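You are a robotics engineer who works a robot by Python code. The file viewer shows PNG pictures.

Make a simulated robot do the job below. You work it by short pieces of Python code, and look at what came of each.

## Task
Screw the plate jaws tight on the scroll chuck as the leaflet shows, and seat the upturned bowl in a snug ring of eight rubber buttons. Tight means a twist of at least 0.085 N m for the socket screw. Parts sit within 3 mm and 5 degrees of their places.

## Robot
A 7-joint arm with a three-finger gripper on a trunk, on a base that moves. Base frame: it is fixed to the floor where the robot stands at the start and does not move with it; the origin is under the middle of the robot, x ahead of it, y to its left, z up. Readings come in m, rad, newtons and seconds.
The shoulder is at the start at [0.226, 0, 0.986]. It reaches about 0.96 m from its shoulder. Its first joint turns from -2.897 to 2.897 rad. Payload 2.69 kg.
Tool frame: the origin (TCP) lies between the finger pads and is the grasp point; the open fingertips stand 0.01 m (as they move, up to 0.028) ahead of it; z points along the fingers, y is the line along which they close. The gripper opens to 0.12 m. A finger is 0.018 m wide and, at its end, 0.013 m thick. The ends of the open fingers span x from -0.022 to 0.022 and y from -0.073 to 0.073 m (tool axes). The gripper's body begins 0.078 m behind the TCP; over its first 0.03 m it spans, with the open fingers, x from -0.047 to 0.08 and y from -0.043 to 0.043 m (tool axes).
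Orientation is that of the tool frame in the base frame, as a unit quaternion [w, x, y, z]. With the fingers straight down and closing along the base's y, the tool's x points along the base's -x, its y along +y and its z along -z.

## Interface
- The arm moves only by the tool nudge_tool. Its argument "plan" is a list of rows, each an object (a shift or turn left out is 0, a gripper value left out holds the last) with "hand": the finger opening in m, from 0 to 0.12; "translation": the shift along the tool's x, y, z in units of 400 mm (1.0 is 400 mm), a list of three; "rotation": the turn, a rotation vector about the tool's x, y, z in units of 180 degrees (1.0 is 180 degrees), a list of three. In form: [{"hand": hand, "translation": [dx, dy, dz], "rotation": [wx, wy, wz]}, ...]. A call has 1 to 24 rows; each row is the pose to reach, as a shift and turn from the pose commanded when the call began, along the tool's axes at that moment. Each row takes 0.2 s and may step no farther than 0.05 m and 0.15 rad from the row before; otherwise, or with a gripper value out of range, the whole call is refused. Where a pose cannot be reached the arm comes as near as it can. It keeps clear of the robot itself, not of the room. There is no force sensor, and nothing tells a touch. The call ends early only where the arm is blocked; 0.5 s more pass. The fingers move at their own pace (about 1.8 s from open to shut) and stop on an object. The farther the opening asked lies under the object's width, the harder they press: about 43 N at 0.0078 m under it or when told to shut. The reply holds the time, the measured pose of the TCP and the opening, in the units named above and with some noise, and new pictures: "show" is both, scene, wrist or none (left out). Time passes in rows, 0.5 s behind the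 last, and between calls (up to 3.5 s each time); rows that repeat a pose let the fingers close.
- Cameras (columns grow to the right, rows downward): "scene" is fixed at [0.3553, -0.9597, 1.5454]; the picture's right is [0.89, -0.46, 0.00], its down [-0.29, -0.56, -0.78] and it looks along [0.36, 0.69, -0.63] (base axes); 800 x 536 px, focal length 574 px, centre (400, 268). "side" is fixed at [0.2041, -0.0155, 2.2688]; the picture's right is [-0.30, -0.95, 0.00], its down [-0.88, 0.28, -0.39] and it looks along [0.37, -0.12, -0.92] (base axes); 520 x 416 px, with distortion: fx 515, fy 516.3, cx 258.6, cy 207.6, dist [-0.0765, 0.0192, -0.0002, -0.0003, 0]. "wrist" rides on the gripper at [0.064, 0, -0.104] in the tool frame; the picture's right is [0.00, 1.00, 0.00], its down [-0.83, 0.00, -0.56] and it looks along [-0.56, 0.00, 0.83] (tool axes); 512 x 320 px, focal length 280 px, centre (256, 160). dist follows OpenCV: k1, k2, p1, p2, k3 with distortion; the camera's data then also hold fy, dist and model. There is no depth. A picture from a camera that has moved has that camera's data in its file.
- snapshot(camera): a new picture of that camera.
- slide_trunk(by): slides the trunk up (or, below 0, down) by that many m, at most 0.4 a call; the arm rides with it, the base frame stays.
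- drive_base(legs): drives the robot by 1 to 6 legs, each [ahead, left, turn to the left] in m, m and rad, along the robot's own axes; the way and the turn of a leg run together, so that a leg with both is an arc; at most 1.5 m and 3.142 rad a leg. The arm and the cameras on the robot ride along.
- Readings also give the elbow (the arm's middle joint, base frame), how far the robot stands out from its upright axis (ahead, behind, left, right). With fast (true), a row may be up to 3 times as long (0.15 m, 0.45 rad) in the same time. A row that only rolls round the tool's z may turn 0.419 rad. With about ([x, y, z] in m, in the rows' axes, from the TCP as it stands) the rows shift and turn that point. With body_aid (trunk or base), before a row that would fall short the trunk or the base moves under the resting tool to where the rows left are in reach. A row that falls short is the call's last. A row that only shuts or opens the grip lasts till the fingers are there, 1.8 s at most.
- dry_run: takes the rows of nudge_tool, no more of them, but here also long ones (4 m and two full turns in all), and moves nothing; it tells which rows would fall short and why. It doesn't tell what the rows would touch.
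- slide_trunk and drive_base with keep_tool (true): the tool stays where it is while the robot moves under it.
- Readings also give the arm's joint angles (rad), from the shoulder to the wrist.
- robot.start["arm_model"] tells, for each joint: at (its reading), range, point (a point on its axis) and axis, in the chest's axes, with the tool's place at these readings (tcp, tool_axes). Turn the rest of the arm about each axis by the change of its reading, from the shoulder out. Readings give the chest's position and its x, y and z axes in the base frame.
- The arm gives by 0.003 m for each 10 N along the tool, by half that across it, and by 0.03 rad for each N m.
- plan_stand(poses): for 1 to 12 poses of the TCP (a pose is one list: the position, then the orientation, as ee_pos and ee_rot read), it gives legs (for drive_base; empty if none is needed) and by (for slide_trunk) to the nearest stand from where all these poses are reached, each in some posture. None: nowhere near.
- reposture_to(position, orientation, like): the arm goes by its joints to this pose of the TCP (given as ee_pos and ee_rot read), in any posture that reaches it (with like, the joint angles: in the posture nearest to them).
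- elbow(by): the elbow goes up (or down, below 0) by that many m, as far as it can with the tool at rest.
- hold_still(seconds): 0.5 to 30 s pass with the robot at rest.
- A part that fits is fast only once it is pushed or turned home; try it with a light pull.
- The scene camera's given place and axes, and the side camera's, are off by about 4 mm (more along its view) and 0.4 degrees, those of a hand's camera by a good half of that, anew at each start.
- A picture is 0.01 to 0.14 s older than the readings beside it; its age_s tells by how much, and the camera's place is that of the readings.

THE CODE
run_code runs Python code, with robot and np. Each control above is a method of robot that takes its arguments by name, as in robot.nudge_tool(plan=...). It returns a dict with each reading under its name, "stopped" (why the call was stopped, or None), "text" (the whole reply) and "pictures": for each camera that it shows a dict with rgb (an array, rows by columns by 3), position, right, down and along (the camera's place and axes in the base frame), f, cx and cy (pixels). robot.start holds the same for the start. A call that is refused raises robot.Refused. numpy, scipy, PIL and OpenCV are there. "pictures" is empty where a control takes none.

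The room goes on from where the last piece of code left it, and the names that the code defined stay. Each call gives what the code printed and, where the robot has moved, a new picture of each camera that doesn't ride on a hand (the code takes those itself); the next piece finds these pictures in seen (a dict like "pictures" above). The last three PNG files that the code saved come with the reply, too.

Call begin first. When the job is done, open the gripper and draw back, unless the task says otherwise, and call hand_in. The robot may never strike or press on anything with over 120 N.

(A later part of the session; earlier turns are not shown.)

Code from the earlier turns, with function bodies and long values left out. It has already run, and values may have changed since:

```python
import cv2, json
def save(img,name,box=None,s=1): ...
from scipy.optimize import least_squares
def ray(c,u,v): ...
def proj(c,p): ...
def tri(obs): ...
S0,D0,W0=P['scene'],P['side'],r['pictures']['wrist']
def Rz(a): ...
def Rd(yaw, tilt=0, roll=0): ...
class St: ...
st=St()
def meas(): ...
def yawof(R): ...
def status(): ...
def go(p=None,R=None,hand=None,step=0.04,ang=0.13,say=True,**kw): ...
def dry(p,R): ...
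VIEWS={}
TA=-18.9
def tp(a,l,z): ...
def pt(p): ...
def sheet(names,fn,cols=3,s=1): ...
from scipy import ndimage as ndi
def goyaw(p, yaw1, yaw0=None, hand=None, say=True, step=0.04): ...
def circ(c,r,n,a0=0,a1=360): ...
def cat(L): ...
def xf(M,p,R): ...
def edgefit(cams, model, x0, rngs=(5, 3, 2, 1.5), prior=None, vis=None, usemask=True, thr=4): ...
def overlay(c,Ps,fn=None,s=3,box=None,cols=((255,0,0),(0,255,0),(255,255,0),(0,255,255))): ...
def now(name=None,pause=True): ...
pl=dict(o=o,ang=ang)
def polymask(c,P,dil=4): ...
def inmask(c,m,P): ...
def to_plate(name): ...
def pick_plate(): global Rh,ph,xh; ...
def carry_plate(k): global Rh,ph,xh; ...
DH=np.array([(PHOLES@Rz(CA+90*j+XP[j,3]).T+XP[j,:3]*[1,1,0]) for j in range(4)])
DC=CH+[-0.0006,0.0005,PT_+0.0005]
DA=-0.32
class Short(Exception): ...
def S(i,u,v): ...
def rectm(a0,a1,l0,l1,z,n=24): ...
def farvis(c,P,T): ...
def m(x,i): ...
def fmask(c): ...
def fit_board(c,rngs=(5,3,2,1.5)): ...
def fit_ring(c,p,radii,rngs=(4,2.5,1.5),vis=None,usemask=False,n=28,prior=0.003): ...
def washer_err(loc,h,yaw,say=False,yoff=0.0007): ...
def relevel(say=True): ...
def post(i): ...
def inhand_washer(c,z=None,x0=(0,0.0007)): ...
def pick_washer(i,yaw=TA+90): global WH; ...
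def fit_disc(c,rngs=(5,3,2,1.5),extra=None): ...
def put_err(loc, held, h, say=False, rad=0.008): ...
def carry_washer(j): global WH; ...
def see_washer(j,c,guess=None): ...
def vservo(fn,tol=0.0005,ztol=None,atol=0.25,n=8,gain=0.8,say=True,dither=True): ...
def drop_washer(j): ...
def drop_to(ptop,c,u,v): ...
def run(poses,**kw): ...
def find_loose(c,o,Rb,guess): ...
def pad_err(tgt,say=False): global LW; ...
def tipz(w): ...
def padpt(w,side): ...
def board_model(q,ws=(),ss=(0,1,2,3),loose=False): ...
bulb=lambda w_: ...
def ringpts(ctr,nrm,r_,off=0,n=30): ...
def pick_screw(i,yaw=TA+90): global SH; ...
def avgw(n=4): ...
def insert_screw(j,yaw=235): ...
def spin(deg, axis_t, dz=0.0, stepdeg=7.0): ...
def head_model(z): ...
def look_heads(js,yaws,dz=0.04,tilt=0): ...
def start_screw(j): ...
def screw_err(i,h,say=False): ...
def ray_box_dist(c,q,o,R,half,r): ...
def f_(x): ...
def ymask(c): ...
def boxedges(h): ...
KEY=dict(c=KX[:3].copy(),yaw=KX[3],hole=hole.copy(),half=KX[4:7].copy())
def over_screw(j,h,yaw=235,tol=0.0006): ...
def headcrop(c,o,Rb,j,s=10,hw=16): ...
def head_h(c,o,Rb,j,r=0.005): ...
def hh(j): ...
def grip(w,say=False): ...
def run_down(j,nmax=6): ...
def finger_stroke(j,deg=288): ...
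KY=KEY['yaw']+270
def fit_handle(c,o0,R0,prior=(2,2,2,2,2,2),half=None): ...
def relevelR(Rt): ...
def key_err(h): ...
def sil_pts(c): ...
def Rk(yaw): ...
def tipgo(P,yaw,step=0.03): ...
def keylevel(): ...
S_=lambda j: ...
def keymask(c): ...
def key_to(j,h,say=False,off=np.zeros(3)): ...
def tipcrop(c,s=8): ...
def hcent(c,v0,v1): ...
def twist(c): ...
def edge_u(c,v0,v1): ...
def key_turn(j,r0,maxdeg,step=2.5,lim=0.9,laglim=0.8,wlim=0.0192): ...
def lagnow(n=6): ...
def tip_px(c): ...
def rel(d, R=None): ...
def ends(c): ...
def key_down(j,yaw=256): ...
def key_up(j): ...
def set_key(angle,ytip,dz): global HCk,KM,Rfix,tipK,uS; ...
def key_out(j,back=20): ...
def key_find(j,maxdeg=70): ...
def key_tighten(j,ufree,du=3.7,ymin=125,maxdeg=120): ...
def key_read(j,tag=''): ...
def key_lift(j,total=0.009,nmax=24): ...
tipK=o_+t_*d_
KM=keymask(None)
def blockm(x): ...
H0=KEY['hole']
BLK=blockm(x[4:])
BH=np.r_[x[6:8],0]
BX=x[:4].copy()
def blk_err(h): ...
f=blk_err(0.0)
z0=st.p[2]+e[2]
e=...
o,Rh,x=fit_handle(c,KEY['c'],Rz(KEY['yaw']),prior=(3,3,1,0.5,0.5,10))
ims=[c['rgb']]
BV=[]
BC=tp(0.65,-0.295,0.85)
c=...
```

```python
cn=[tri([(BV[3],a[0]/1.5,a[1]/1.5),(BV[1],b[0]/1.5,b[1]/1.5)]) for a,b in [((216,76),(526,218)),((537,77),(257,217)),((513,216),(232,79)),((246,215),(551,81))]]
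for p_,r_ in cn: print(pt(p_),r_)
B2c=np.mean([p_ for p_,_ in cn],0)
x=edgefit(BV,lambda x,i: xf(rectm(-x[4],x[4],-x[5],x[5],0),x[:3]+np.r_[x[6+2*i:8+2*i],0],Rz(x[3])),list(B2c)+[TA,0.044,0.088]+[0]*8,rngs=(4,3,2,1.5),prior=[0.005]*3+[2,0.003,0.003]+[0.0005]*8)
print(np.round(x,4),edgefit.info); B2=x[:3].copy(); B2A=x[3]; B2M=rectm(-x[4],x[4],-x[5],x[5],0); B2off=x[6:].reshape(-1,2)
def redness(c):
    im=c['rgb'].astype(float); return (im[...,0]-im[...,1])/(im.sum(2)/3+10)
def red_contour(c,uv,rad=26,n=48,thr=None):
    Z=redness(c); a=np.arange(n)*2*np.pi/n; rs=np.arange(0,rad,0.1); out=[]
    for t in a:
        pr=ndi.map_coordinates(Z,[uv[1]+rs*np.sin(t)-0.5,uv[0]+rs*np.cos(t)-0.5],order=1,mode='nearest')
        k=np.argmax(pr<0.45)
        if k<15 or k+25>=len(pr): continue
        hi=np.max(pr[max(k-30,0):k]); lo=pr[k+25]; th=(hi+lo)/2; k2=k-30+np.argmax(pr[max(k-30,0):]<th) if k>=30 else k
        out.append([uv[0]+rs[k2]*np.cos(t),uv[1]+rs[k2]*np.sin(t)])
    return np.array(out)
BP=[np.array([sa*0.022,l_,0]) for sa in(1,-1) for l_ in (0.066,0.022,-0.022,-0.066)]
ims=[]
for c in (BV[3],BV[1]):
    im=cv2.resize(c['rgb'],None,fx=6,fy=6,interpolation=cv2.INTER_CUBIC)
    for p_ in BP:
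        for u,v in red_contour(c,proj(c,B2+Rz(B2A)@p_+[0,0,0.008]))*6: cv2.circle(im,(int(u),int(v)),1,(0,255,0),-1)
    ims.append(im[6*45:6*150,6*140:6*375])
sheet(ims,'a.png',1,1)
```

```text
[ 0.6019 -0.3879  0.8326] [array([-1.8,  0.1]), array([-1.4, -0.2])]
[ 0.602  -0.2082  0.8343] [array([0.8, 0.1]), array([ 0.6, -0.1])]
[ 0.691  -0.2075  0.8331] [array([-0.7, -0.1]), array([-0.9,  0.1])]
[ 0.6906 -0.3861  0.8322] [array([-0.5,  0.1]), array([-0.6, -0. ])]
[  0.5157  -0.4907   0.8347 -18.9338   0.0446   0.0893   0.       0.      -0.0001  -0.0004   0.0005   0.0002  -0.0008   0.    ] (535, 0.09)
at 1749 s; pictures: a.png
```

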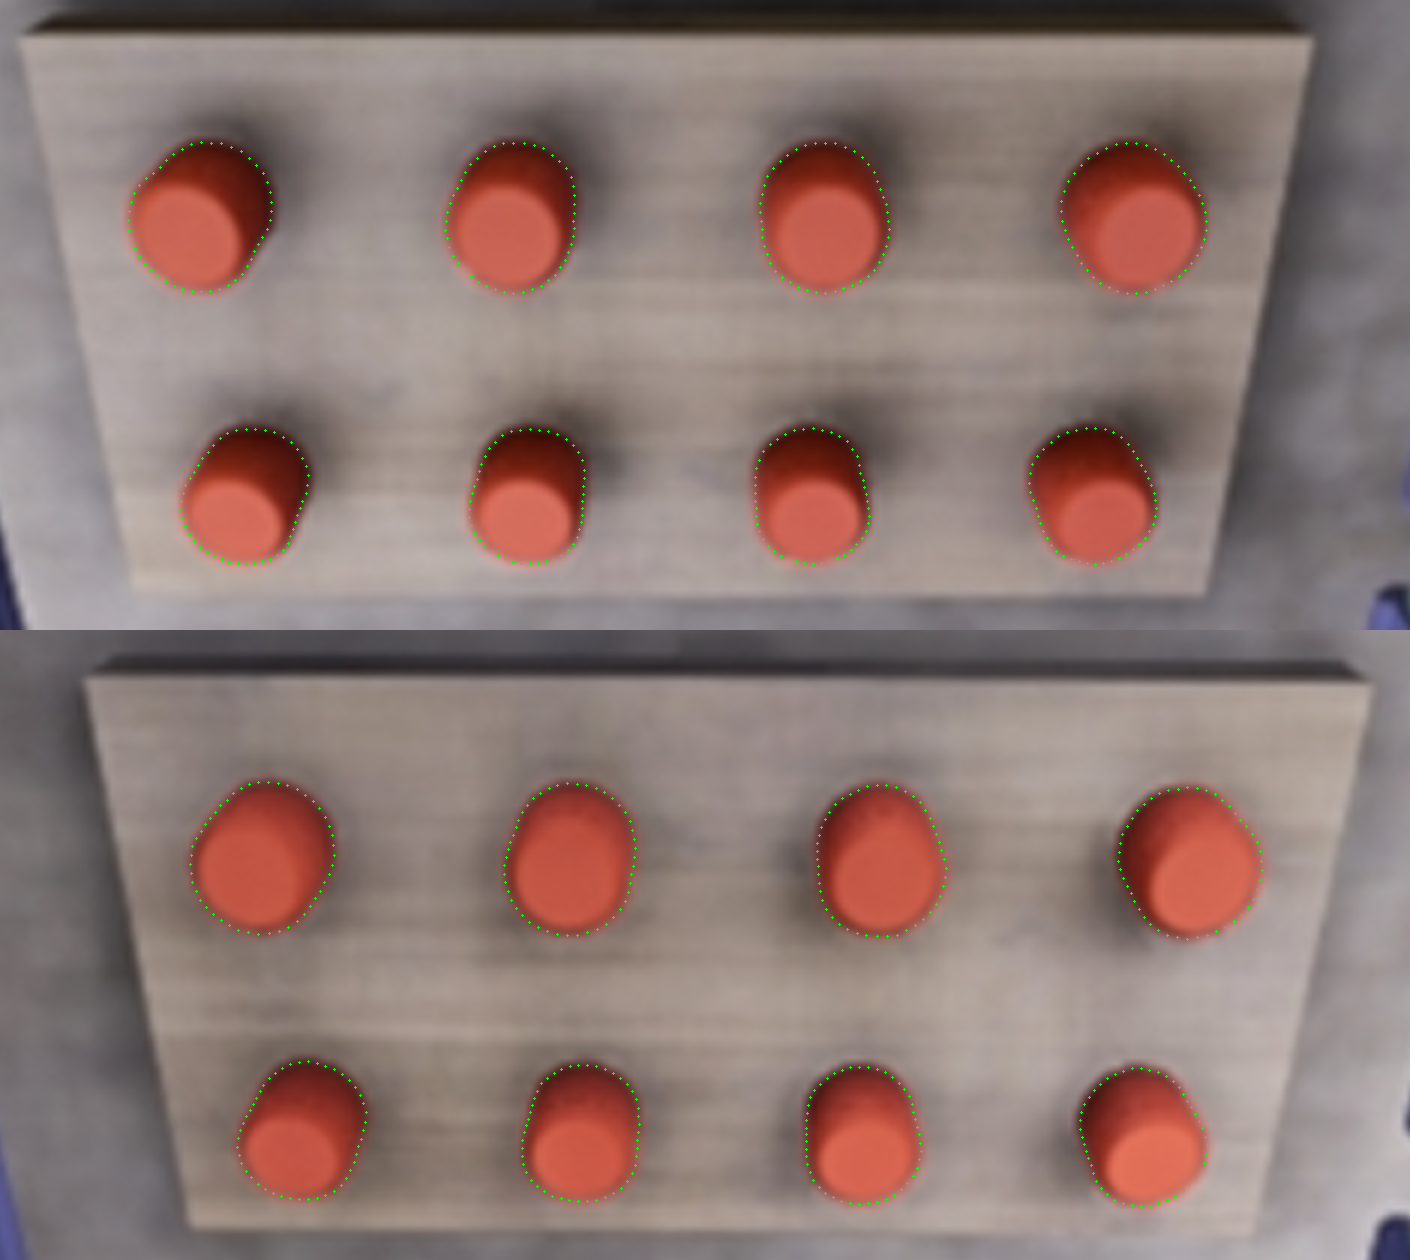

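```python
def rays(c,q):
    D=np.array([ray(c,u,v)[1] for u,v in q]); return ray(c,*q[0])[0],D
def rev_dist(O,D,base,prof,axis=None):
    # least horizontal gap between each ray and a turned body; prof = (zs, rs)
    zs=np.interp(np.linspace(0,len(prof[0])-1,8*(len(prof[0])-1)+1),range(len(prof[0])),prof[0]); rs=np.interp(zs,*prof)
    t=(base[2]+zs[None]-O[2])/D[:,2:3]; P=O[None,None,:2]+t[...,None]*D[:,None,:2]-base[:2]
    if axis is not None: P=P-zs[None,:,None]*np.array(axis)[None,None,:]
    return (np.linalg.norm(P,axis=2)-rs).min(1)
OB=[]
for i,c in enumerate(BV):
    for k,p_ in enumerate(BP):
        uv=proj(c,B2+Rz(B2A)@p_+[0,0,0.008])
        if 27<uv[1]<290: OB.append((i,k,*rays(c,red_contour(c,uv))))
def f_(x):
    prof=([0,x[0],x[1]],x[2:5]); P=x[5:].reshape(8,2)
    return np.concatenate([rev_dist(O,D,B2+np.r_[B2off[i],0]+Rz(B2A)@np.r_[P[k],0],prof)*1e3 for i,k,O,D in OB])
s_=least_squares(f_,[0.012,0.016,0.008,0.009,0.0075]+list(np.array(BP)[:,:2].ravel()),loss='soft_l1',f_scale=0.2,x_scale=1e-3)
print(np.round(s_.x[:5]*1e3,2),np.round(s_.x[5:].reshape(8,2)*1e3,1),np.median(abs(s_.fun)))
BPROF=([0,s_.x[0],s_.x[1]],s_.x[2:5].copy()); BP=[np.r_[p_,0] for p_ in s_.x[5:].reshape(8,2)]
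go([*st.p[:2],1.02],say=False)
WV=[]; BW=np.array([0.983,-0.213,0.86])
for y in [TA-40,TA+30,TA+90]:
    R=Rd(y); goyaw([*(BW+R[:,0]*0.05)[:2],1.0],y,hand=0.12); WV.append(avgw(3))
sheet([c['rgb'] for c in WV],'a.png',2,1.5)
```

```text
[ 1.67 14.41  7.6   8.55  8.77] [[ 21.8  65.4]
 [ 21.8  21.7]
 [ 21.8 -22. ]
 [ 21.7 -65.7]
 [-21.9  65.5]
 [-22.   21.8]
 [-22.  -22. ]
 [-22.  -65.6]] 0.11193356260030297
NOTE ['out of reach, approached as far as the arm can: row 13 (row 13: joint 6, 7 at its end (1 is at the shoulder); short by 0.012 m and 0.017 rad)']
STOPPED None
t 1753.0 p [ 0.8834 -0.2184  1.0036] yaw -52.72 err mm [-73.8 -48.2   3.6] deg [ 0.46 -0.13  6.18] w 0.1197 q [-0.808, 1.812, 1.169, 1.435, 1.372, 2.0, 3.014]
Traceback (most recent call last):
  File "code143", line 23, in <module>
    R=Rd(y); goyaw([*(BW+R[:,0]*0.05)[:2],1.0],y,hand=0.12); WV.append(avgw(3))
             ~~~~~^^^^^^^^^^^^^^^^^^^^^^^^^^^^^^^^^^^^^^^^^
  File "code22", line 8, in goyaw
    p0=st.p.copy(); ok=run([(p0+(p-p0)*k/n,Rd(y0+(yaw1-y0)*k/n),hand) for k in range(1,n+1)]); st.yaw=yaw1
                       ~~~^^^^^^^^^^^^^^^^^^^^^^^^^^^^^^^^^^^^^^^^^^^^^^^^^^^^^^^^^^^^^^^^^^^
  File "code58", line 7, in run
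    return _run(poses,**kw)
  File "code43", line 16, in run
    print('STOPPED',r['stopped']); status(); sync(); raise Short()
                                                     ^^^^^^^^^^^^^
Short
at 1753 s; pictures: scene, side
```

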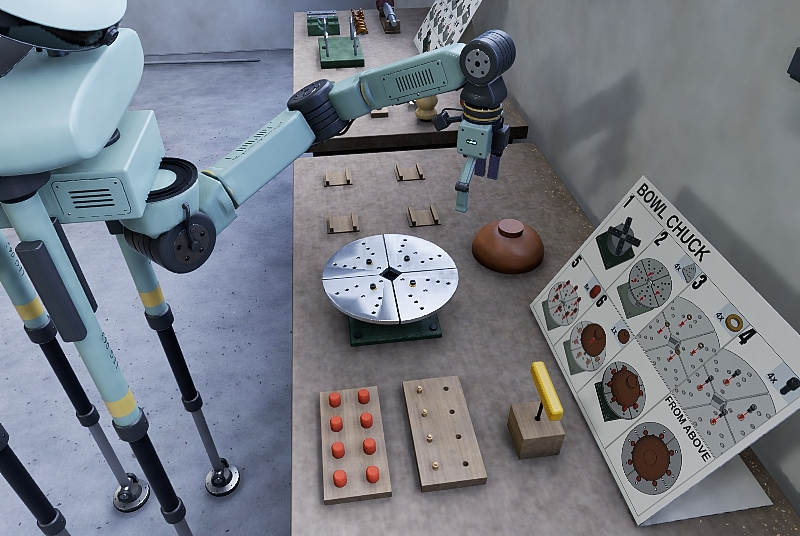

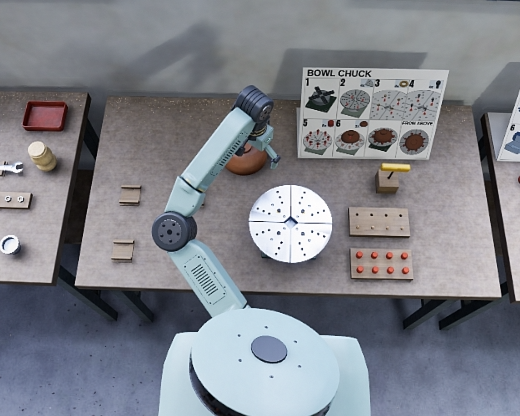

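```python
st.yaw=yawof(st.R); print(st.yaw)
WV=[]
for y,d_ in [(TA,0.06),(TA+50,0.06),(TA+100,0.06)]:
    R=Rd(y); p_=np.r_[(BW+R[:,0]*d_)[:2],0.975]; t_=dry(p_,R); print(t_)
    if 'every row' in t_: goyaw(p_,y,hand=0.12); WV.append(avgw(3))
sheet([c['rgb'] for c in WV],'a.png',2,1.5)
```

```text
-52.72107794197346
every row is in reach
t 1754.4 p [ 0.9292 -0.1966  0.973 ] yaw -19.11 err mm [ 3. -3. -2.] deg [-0.02  0.58 -0.21] w 0.1197 q [-0.827, 1.866, 1.342, 1.306, 1.325, 1.864, 2.59]
every row is in reach
t 1756.7 p [ 0.9336 -0.2464  0.9762] yaw 31.10 err mm [ 2.  -2.4  1.2] deg [0.19 0.17 0.  ] w 0.1197 q [-0.714, 1.93, 1.442, 1.23, 1.265, 1.808, 1.691]
every row is in reach
t 1759.0 p [ 0.9744 -0.2732  0.9718] yaw 80.92 err mm [ 0.7 -0.9 -3.2] deg [ 0.05  0.65 -0.18] w 0.1197 q [-0.534, 1.944, 1.564, 0.944, 1.262, 1.798, 0.951]
at 1759 s; pictures: scene, side, a.png
```

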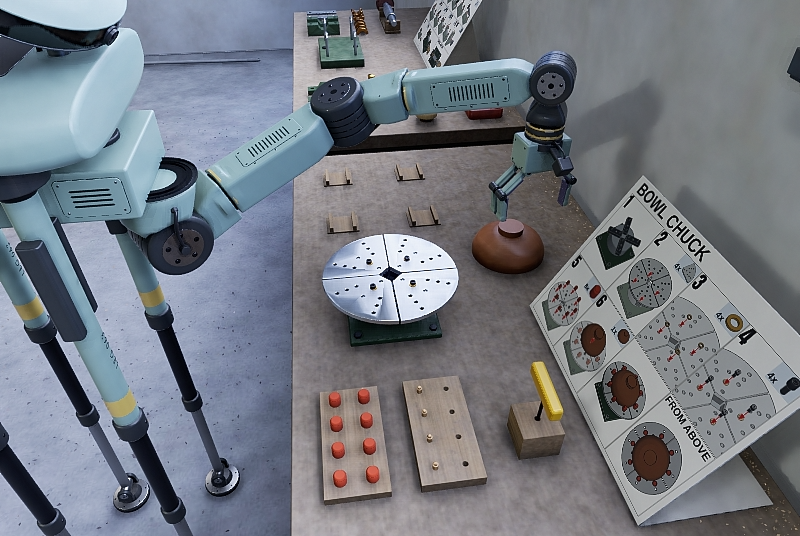

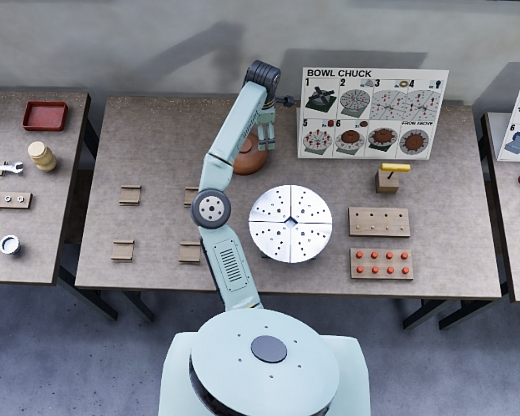

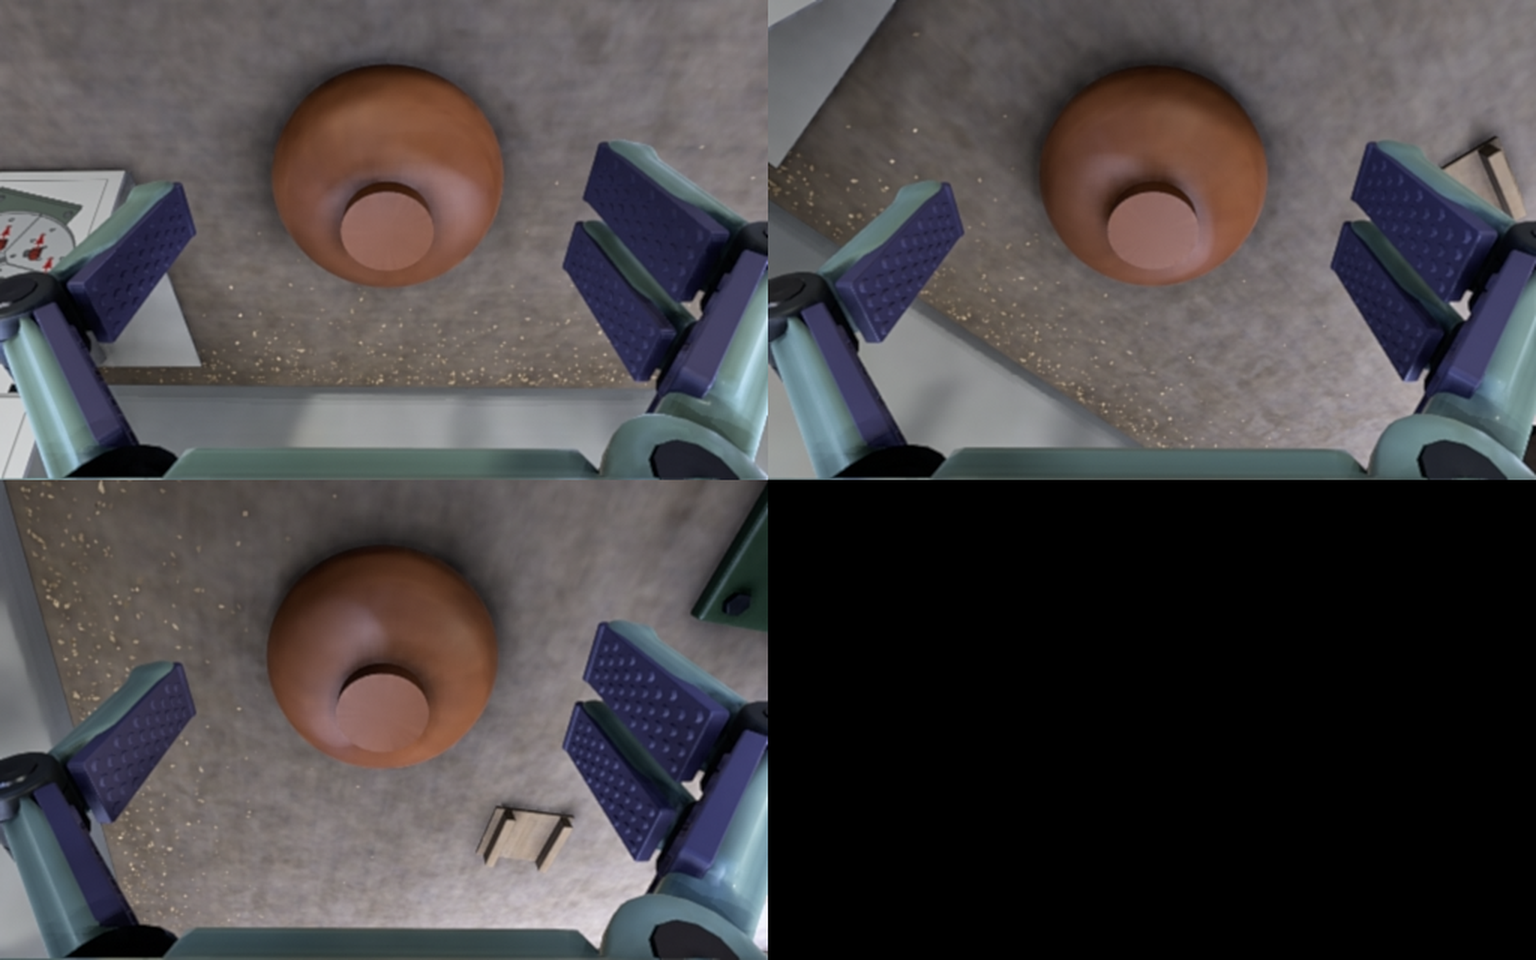

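```python
ft,res=tri([(WV[0],387/1.5,231/1.5),(WV[1],385/1.5,229/1.5),(WV[2],383/1.5,232/1.5)]); print(ft,res)
x=edgefit(WV,lambda x,i: circ(x[:3]+np.r_[x[4+2*i:6+2*i],0],x[3],60),list(ft)+[0.024]+[0]*6,rngs=(4,3,2,1.5),prior=[0.005]*4+[0.0005]*6,thr=2)
print(np.round(x,4),edgefit.info); FT=x[:3].copy(); FR=x[3]; Woff=x[4:].reshape(-1,2)
def bowl_contour(c,uv,n=90):
    im=c['rgb'].astype(float); Z=(im[...,0]-im[...,2])/(im.sum(2)/3+8); out=[]
    for t in np.arange(n)*2*np.pi/n:
        rs=np.arange(125,20,-0.1); U=uv[0]+rs*np.cos(t); V=uv[1]+rs*np.sin(t); pr=ndi.map_coordinates(Z,[V-0.5,U-0.5],order=1,mode='nearest')
        run_=np.convolve(pr>0.33,np.ones(50),'full')[49:]>=50; k=np.argmax(run_)
        if k<30: continue
        hi=pr[k+22]; lo=pr[k-25]; k2=k-25+np.argmax(pr[k-25:]>(hi+lo)/2); out.append([U[k2],V[k2]])
    return np.array(out)
WQ=[bowl_contour(c,proj(c,np.r_[FT[:2],0.845])) for c in WV]; WO=[rays(c,q) for c,q in zip(WV,WQ)]
ZT=0.821; zs_=np.array([0,0.004,0.01,0.02,0.03,0.04,0.05,0.056])
def f_(x): return np.concatenate([rev_dist(O,D,np.r_[x[:2]+Woff[i],ZT],(zs_,x[2:]))*1e3 for i,(O,D) in enumerate(WO)]+[np.diff(x[2:],2)*30])
s_=least_squares(f_,list(FT[:2])+[0.074,0.074,0.073,0.07,0.063,0.053,0.038,0.025],loss='soft_l1',f_scale=0.3,x_scale=1e-3); print(np.round(s_.x*1e3,1),np.median(abs(s_.fun)))
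WPROF=(zs_,s_.x[2:].copy()); WC=s_.x[:2].copy()
ims=[]
for i,c in enumerate(WV):
    im=overlay(c,[circ(FT+np.r_[Woff[i],0],FR,60)[0],circ(np.r_[WC+Woff[i],ZT],WPROF[1][0],90)[0],circ(FT+np.r_[Woff[i],-0.012],FR,60)[0]],None,4)
    for u,v in WQ[i]*4: cv2.circle(im,(int(u),int(v)),1,(0,255,255),-1)
    ims.append(im[4*35:4*200,4*170:4*345])
sheet(ims,'a.png',2,1)
sims=[robot.snapshot(camera='scene')['pictures']['scene'] for i in range(6)]; save(np.mean([s['rgb'] for s in sims],0).astype(np.uint8),'b.png',(460,205,560,285),9)
sheet([VIEWS['leaf0']['rgb'],VIEWS['leaf1']['rgb']],'c.png',1,2.5)
```

```text
[ 0.9839 -0.2149  0.8843] [array([-0.5, -0.3]), array([0.4, 0.4]), array([-0.3, -0.1])]
[ 0.9842 -0.2146  0.887   0.0249  0.      0.0002  0.0001 -0.0003 -0.0001  0.0001] (177, 0.06)
[ 984.1 -214.4   72.6   73.2   73.3   71.3   66.5   59.3   50.8   41.9] 0.16027693742450694
at 1759 s; pictures: a.png, b.png, c.png
```

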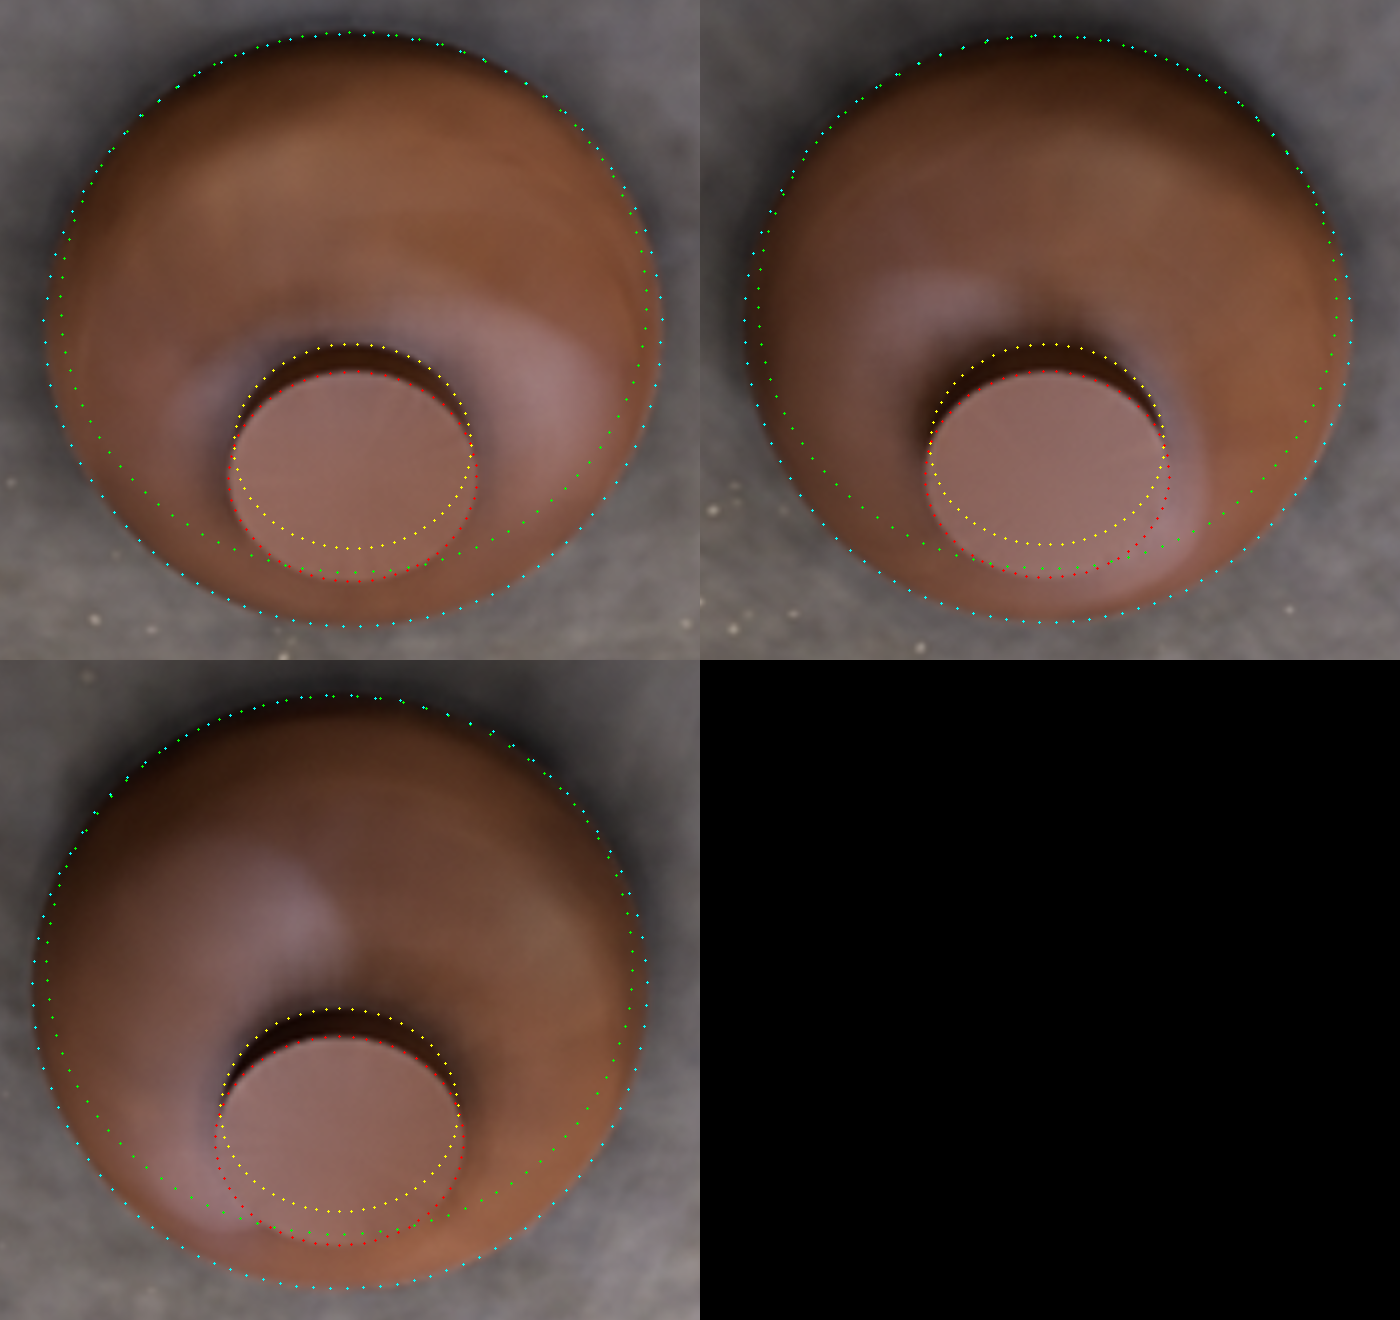

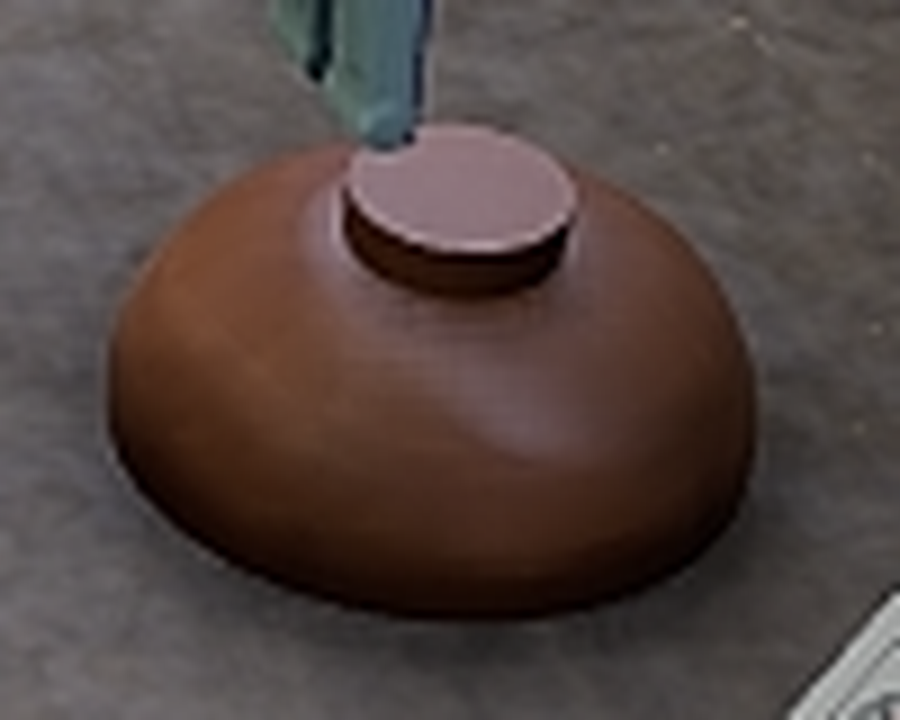

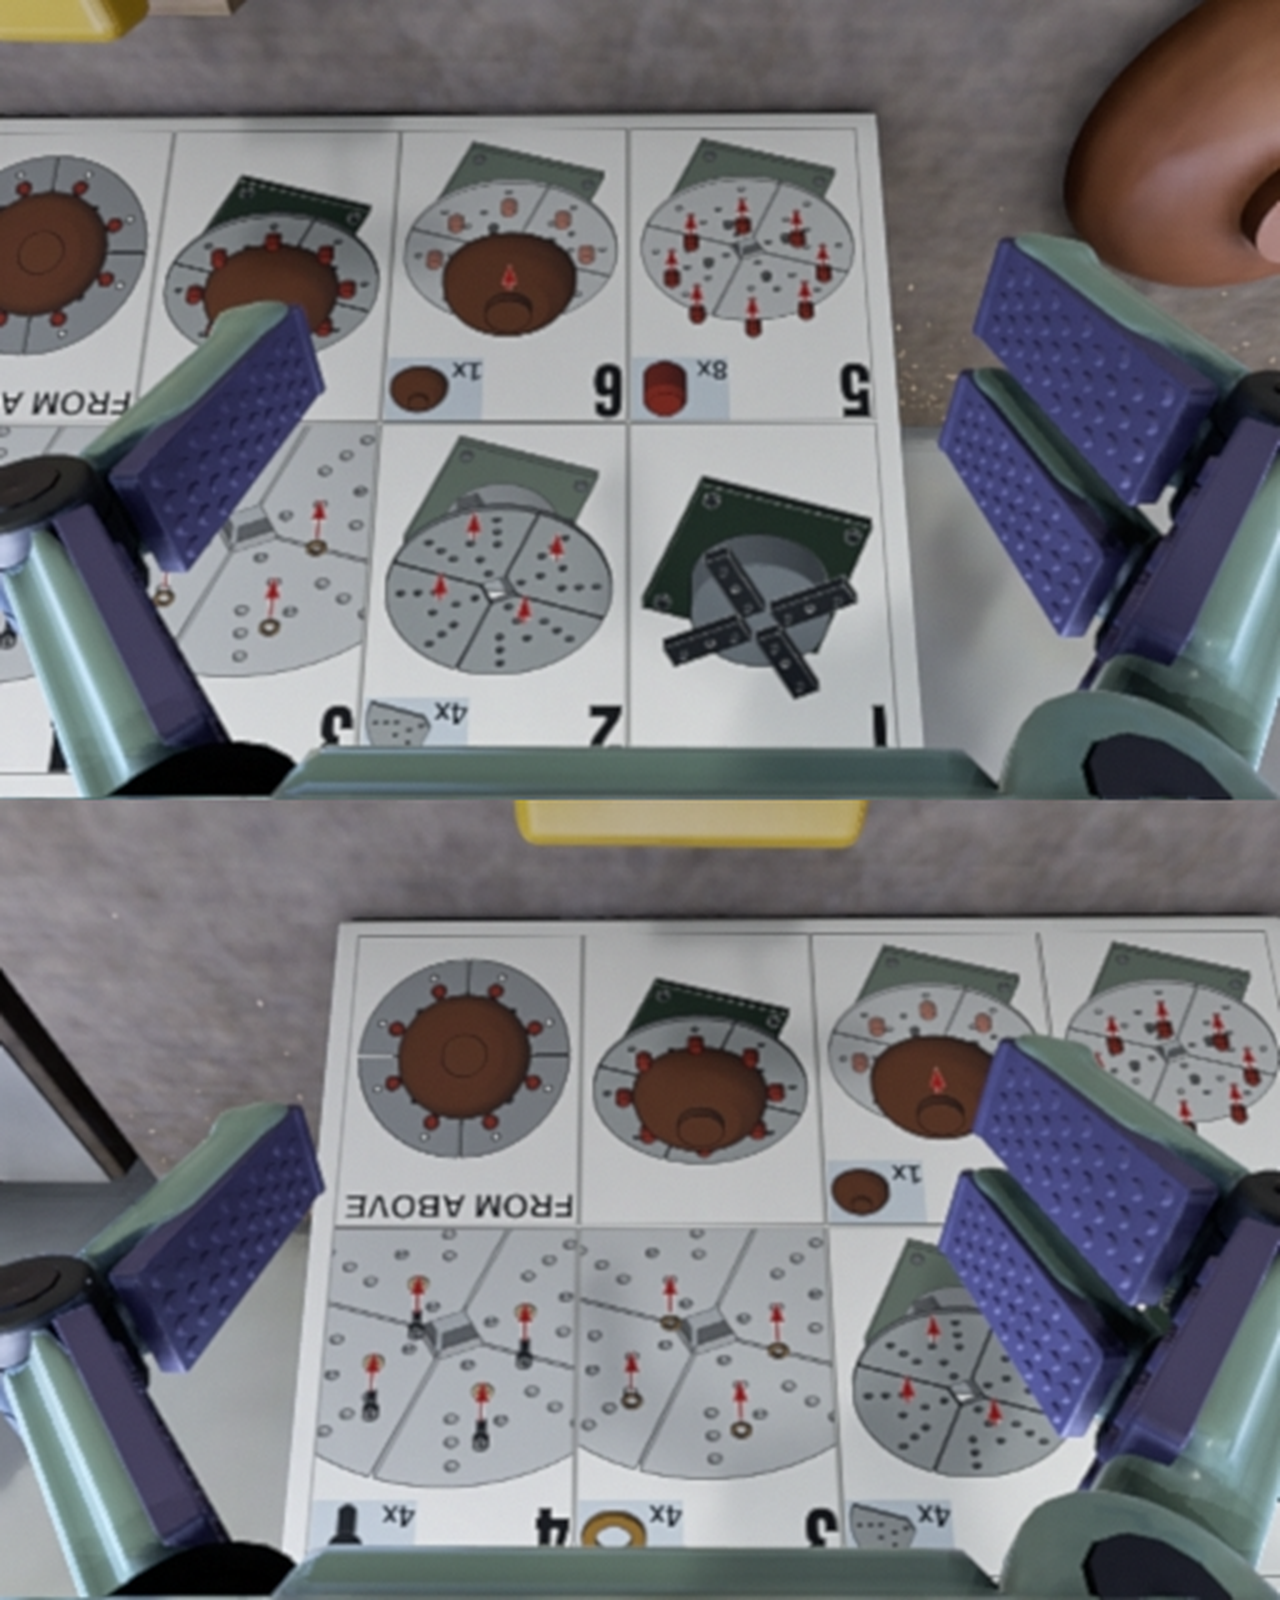

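```python
bleft=list(range(8))
def fit_b2(c):
    m=np.zeros((320,512),bool)
    for k in bleft:
        P=circ(B2+Rz(B2A)@BP[k],0.0105,12)[0]; m|=polymask(c,np.concatenate([P,P+[0,0,0.016]]),2)
    x=edgefit([c],lambda x,i: xf(B2M,x[:3],Rz(x[3])),list(B2)+[B2A],rngs=(5,3,2,1.5),vis=lambda c,P,T: ~inmask(c,m,P),prior=[0.001,0.001,0.0006,0.3])
    return x[:3],Rz(x[3])
def button_fit(c,base0,prior=(0.003,0.003,0.0003)):
    q=red_contour(c,proj(c,base0+[0,0,0.009]),rad=42,n=72)
    im=c['rgb'].astype(float); r_,g_,b_=im[...,0],im[...,1],im[...,2]
    fm=ndi.binary_dilation(ndi.binary_opening(((b_>1.38*g_+6)&(r_>0.95*g_)&(b_>r_))|((g_>1.15*r_+4)&(g_>0.9*b_))),iterations=4)
    q=q[~fm[q[:,1].astype(int),q[:,0].astype(int)]]; O,D=rays(c,q)
    s=least_squares(lambda x: np.r_[rev_dist(O,D,base0+x,BPROF)*1e3,0.15*x/np.array(prior)],np.zeros(3),loss='cauchy',f_scale=0.25,x_scale=1e-3)
    button_fit.info=(len(q),round(float(np.median(abs(s.fun))),2)); button_fit.q=q; return base0+s.x
BZ=0.0322; axB=np.array([0.,0.0005,0.])
def btn_err(k,h,say=False):
    def fn():
        c=now(pause=False); o,R=fit_b2(c); b=o+R@BP[k]; pl.update(c=c,b=b); e=b+[0,0,h]-(c['p']+c['R']@axB)
        if say: print('err',np.round(e*1e3,2),edgefit.info,'button itself',np.round((button_fit(c,b)-b)*1e3,2),button_fit.info)
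        return e,0.
    return fn
def pick_button(k,yaw=TA+90):
    global baseB
    wp=B2+Rz(B2A)@BP[k]
    if st.p[2]<0.98: go([*st.p[:2],0.985],step=0.025,say=False)
    goyaw([*wp[:2],0.985],yaw,hand=0.03,say=False); go([*wp[:2],B2[2]+BZ+0.024],step=0.025,say=False); relevel(False)
    vservo(btn_err(k,BZ+0.018),tol=0.001,ztol=0.002,say=False)
    vservo(btn_err(k,BZ),tol=0.0006,ztol=0.0007,gain=0.6); btn_err(k,BZ,True)()
    c=pl['c']; b0=c['R'].T@(pl['b']-c['p']); ims=[c['rgb'][70:180,206:306]]
    grip(0.02); grip(0.008); c=now(); ims.append(c['rgb'][70:180,206:306]); bleft.remove(k); P0=st.p.copy(); z0=c['p'][2]
    for dz in (0.004,0.008,0.012):
        go(P0+[0,0,dz],step=0.002,say=False); print('  lift',dz,round((meas()[0][2]-z0)*1e3,1),st.r['chest axes'][2][0],end='')
        if st.r['chest axes'][2][0]>0.0012: print('HELD BACK'); return None
    go(P0+[0,0,0.03],step=0.006,say=False); c=avgw(3); ims.append(c['rgb'][70:180,206:306])
    b=button_fit(c,c['p']+c['R']@b0); baseB=c['R'].T@(b-c['p']); print('\nbutton base in tool',np.round(b0*1e3,2),'->',np.round(baseB*1e3,2),button_fit.info,'w',c['w'])
    sheet(ims,'a.png',3,5); return c
go([*st.p[:2],1.0],say=False)
c=pick_button(0)
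sims=[robot.snapshot(camera='scene')['pictures']['scene'] for i in range(6)]; uv=proj(S0,st.p); save(np.mean([s['rgb'] for s in sims],0).astype(np.uint8),'b.png',(int(uv[0])-40,int(uv[1])-30,int(uv[0])+40,int(uv[1])+60),9)
```

```text
servo 7 left mm [0.25 0.08 0.32] deg 0.00 (40, 0.05)
err [0.26 0.13 0.32] (40, 0.06) button itself [-0.31 -1.91  3.36] (72, 0.12)
  lift 0.004 3.4 0.0  lift 0.008 7.8 0.0  lift 0.012 10.5 0.0
button base in tool [-0.34  0.26 31.87] -> [ 0.79  0.51 30.24] (32, 0.07) w 0.0167
at 1775 s; pictures: scene, side, a.png, b.png
```

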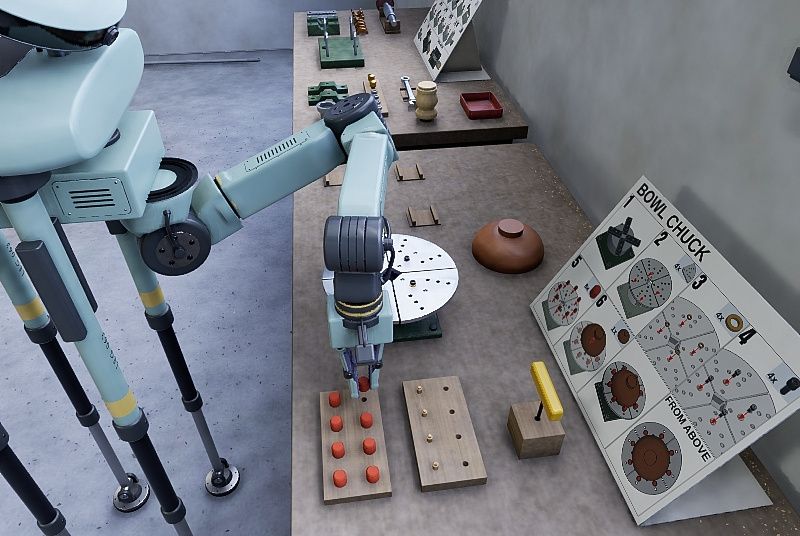

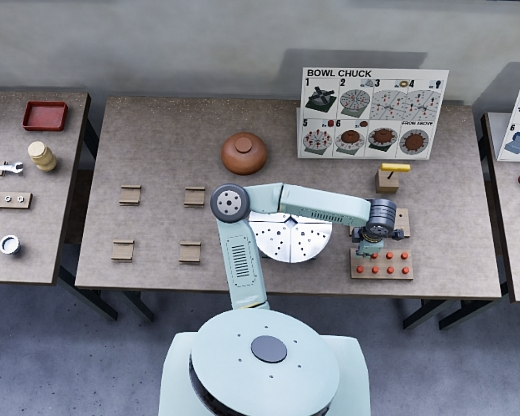

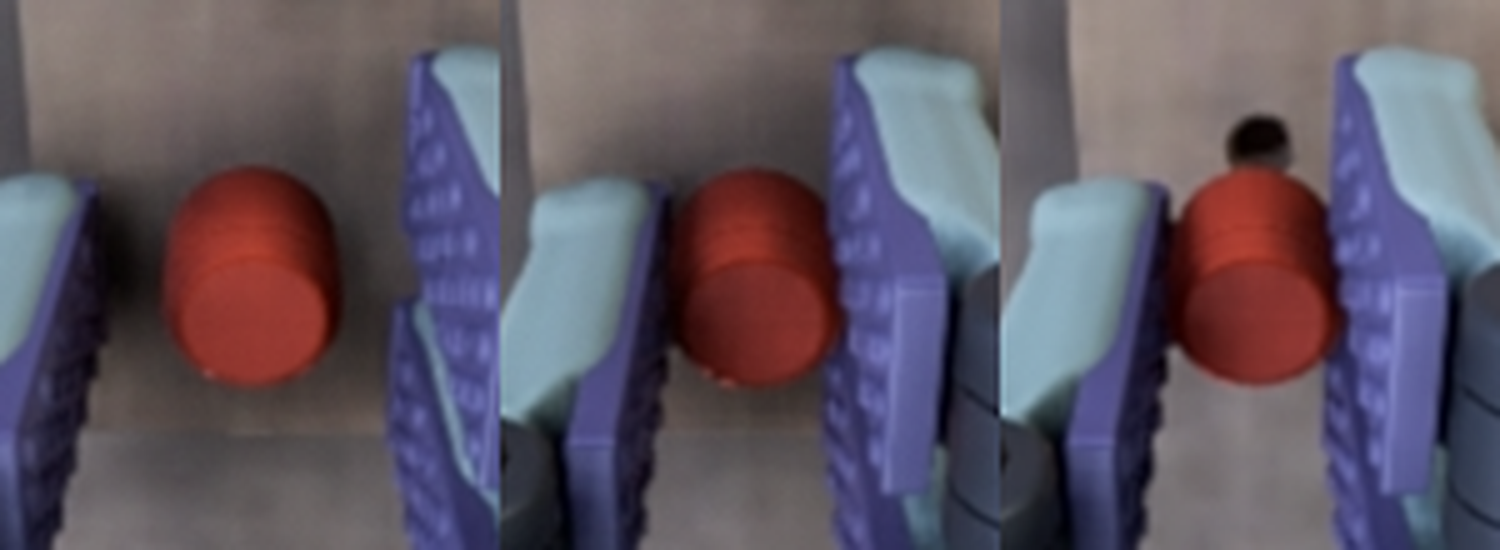

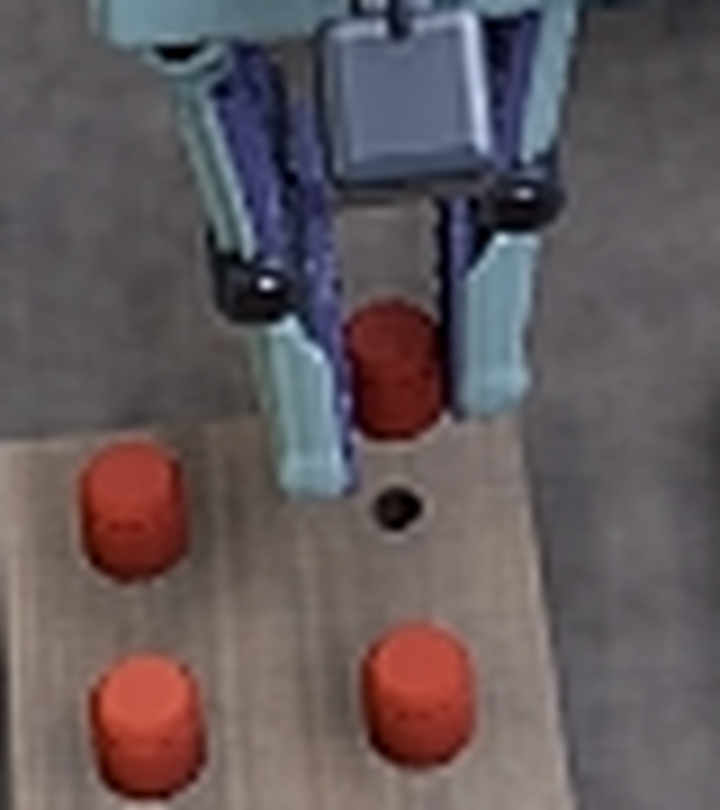

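```python
baseB=np.array([0.0,0.0005,0.0319])
RING=[(j,k) for j in range(4) for k in (4,7)]
def ring_az(n):
    p_=Rz(DA)@DH[RING[n]]; return np.degrees(np.arctan2(p_[1],p_[0]))%360
print([(round(ring_az(n),1),round(np.linalg.norm(DH[RING[n]])*1e3,1)) for n in range(8)])
def ring_yaw(n):
    y=ring_az(n)+180
    if y>290: y-=360
    return min(y,240)
def btn_to(n,h):
    def fn():
        c=now(pause=False); hp=c['p']+c['R']@baseB; P=circ(hp,0.0105,12)[0]
        o,R=fit_disc(c,extra=polymask(c,np.concatenate([P,P+[0,0,0.016]]),2)); pl['o']=o; pl['R']=R
        return o+R@DH[RING[n]]+[0,0,h]-hp,0.
    return fn
def btn_over(n):
    yaw=ring_yaw(n); tg_=DC+Rz(DA)@DH[RING[n]]
    go([*st.p[:2],0.99],step=0.02,say=False); goyaw([*tg_[:2],0.99],yaw,say=False); go([*tg_[:2],0.968],step=0.012,say=False); relevel(False)
    vservo(btn_to(n,0.016),tol=0.0008,ztol=0.0015,say=False)
    vservo(btn_to(n,0.0105),tol=0.0003,ztol=0.0008,gain=0.5,n=12)
def bcrop(c): return cv2.resize(c['rgb'][80:170,216:296],None,fx=4,fy=4,interpolation=cv2.INTER_CUBIC)
def btn_down(n,maxlag=0.0025,nmax=16):
    f=btn_to(n,0.0); e,_=f(); z0=st.p[2]+e[2]; st.z0=z0; ims=[bcrop(pl['c'])]
    for i in range(nmax):
        g=0.5 if -e[2]>0.006 else 0.2
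        go(st.p+[g*e[0],g*e[1],-0.0012],say=False); e,_=f(); lag=(z0-st.p[2])-e[2]; lean=st.r['chest axes'][2][0]
        print('  base over plate %.2f xy %s pressed %.2f lean %.4f'%(-e[2]*1e3,np.round(e[:2]*1e3,1),lag*1e3,lean),edgefit.info); ims.append(bcrop(pl['c']))
        if lag>maxlag: break
    sheet(ims[::2][:4]+ims[-1:],'a.png',5,1); return -e[2],e,lag
btn_over(4); overlay(pl['c'],[pl['show'][0]],'b.png',3); print(btn_down(4))
```

```text
[(np.float64(3.2), np.float64(83.6)), (np.float64(48.3), np.float64(84.0)), (np.float64(93.2), np.float64(83.3)), (np.float64(138.5), np.float64(83.5)), (np.float64(183.4), np.float64(83.5)), (np.float64(228.6), np.float64(83.8)), (np.float64(273.6), np.float64(83.4)), (np.float64(318.9), np.float64(83.5))]
servo 6 left mm [-0.17 -0.14  0.13] deg 0.00 (533, 0.31)
  base over plate 8.91 xy [-0.1 -0. ] pressed -0.25 lean 0.0000 (523, 0.31)
  base over plate 7.76 xy [-0.2  0. ] pressed -0.19 lean 0.0000 (531, 0.31)
  base over plate 6.72 xy [-0.2  0.1] pressed -0.03 lean 0.0000 (529, 0.36)
  base over plate 5.81 xy [-0.1  0.1] pressed 0.26 lean 0.0000 (529, 0.32)
  base over plate 5.78 xy [-0.1  0. ] pressed 1.43 lean -0.0001 (528, 0.34)
  base over plate 2.58 xy [0.2 0. ] pressed -0.58 lean 0.0000 (517, 0.31)
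  base over plate 1.65 xy [0.5 0.3] pressed -0.30 lean 0.0000 (514, 0.33)
  base over plate 0.72 xy [0.7 0.3] pressed -0.03 lean 0.0000 (514, 0.38)
  base over plate -0.55 xy [0.7 0.1] pressed -0.10 lean 0.0000 (513, 0.35)
  base over plate -0.49 xy [0.6 0.3] pressed 1.16 lean -0.0002 (514, 0.35)
  base over plate -0.66 xy [0.5 0.1] pressed 2.18 lean -0.0003 (515, 0.35)
  base over plate -0.45 xy [0.6 0.2] pressed 3.60 lean -0.0005 (513, 0.4)
(np.float64(-0.00044829532103995984), array([0.0006, 0.0002, 0.0004]), np.float64(0.0035974587808429437))
at 1789 s; pictures: scene, side, b.png, a.png
```

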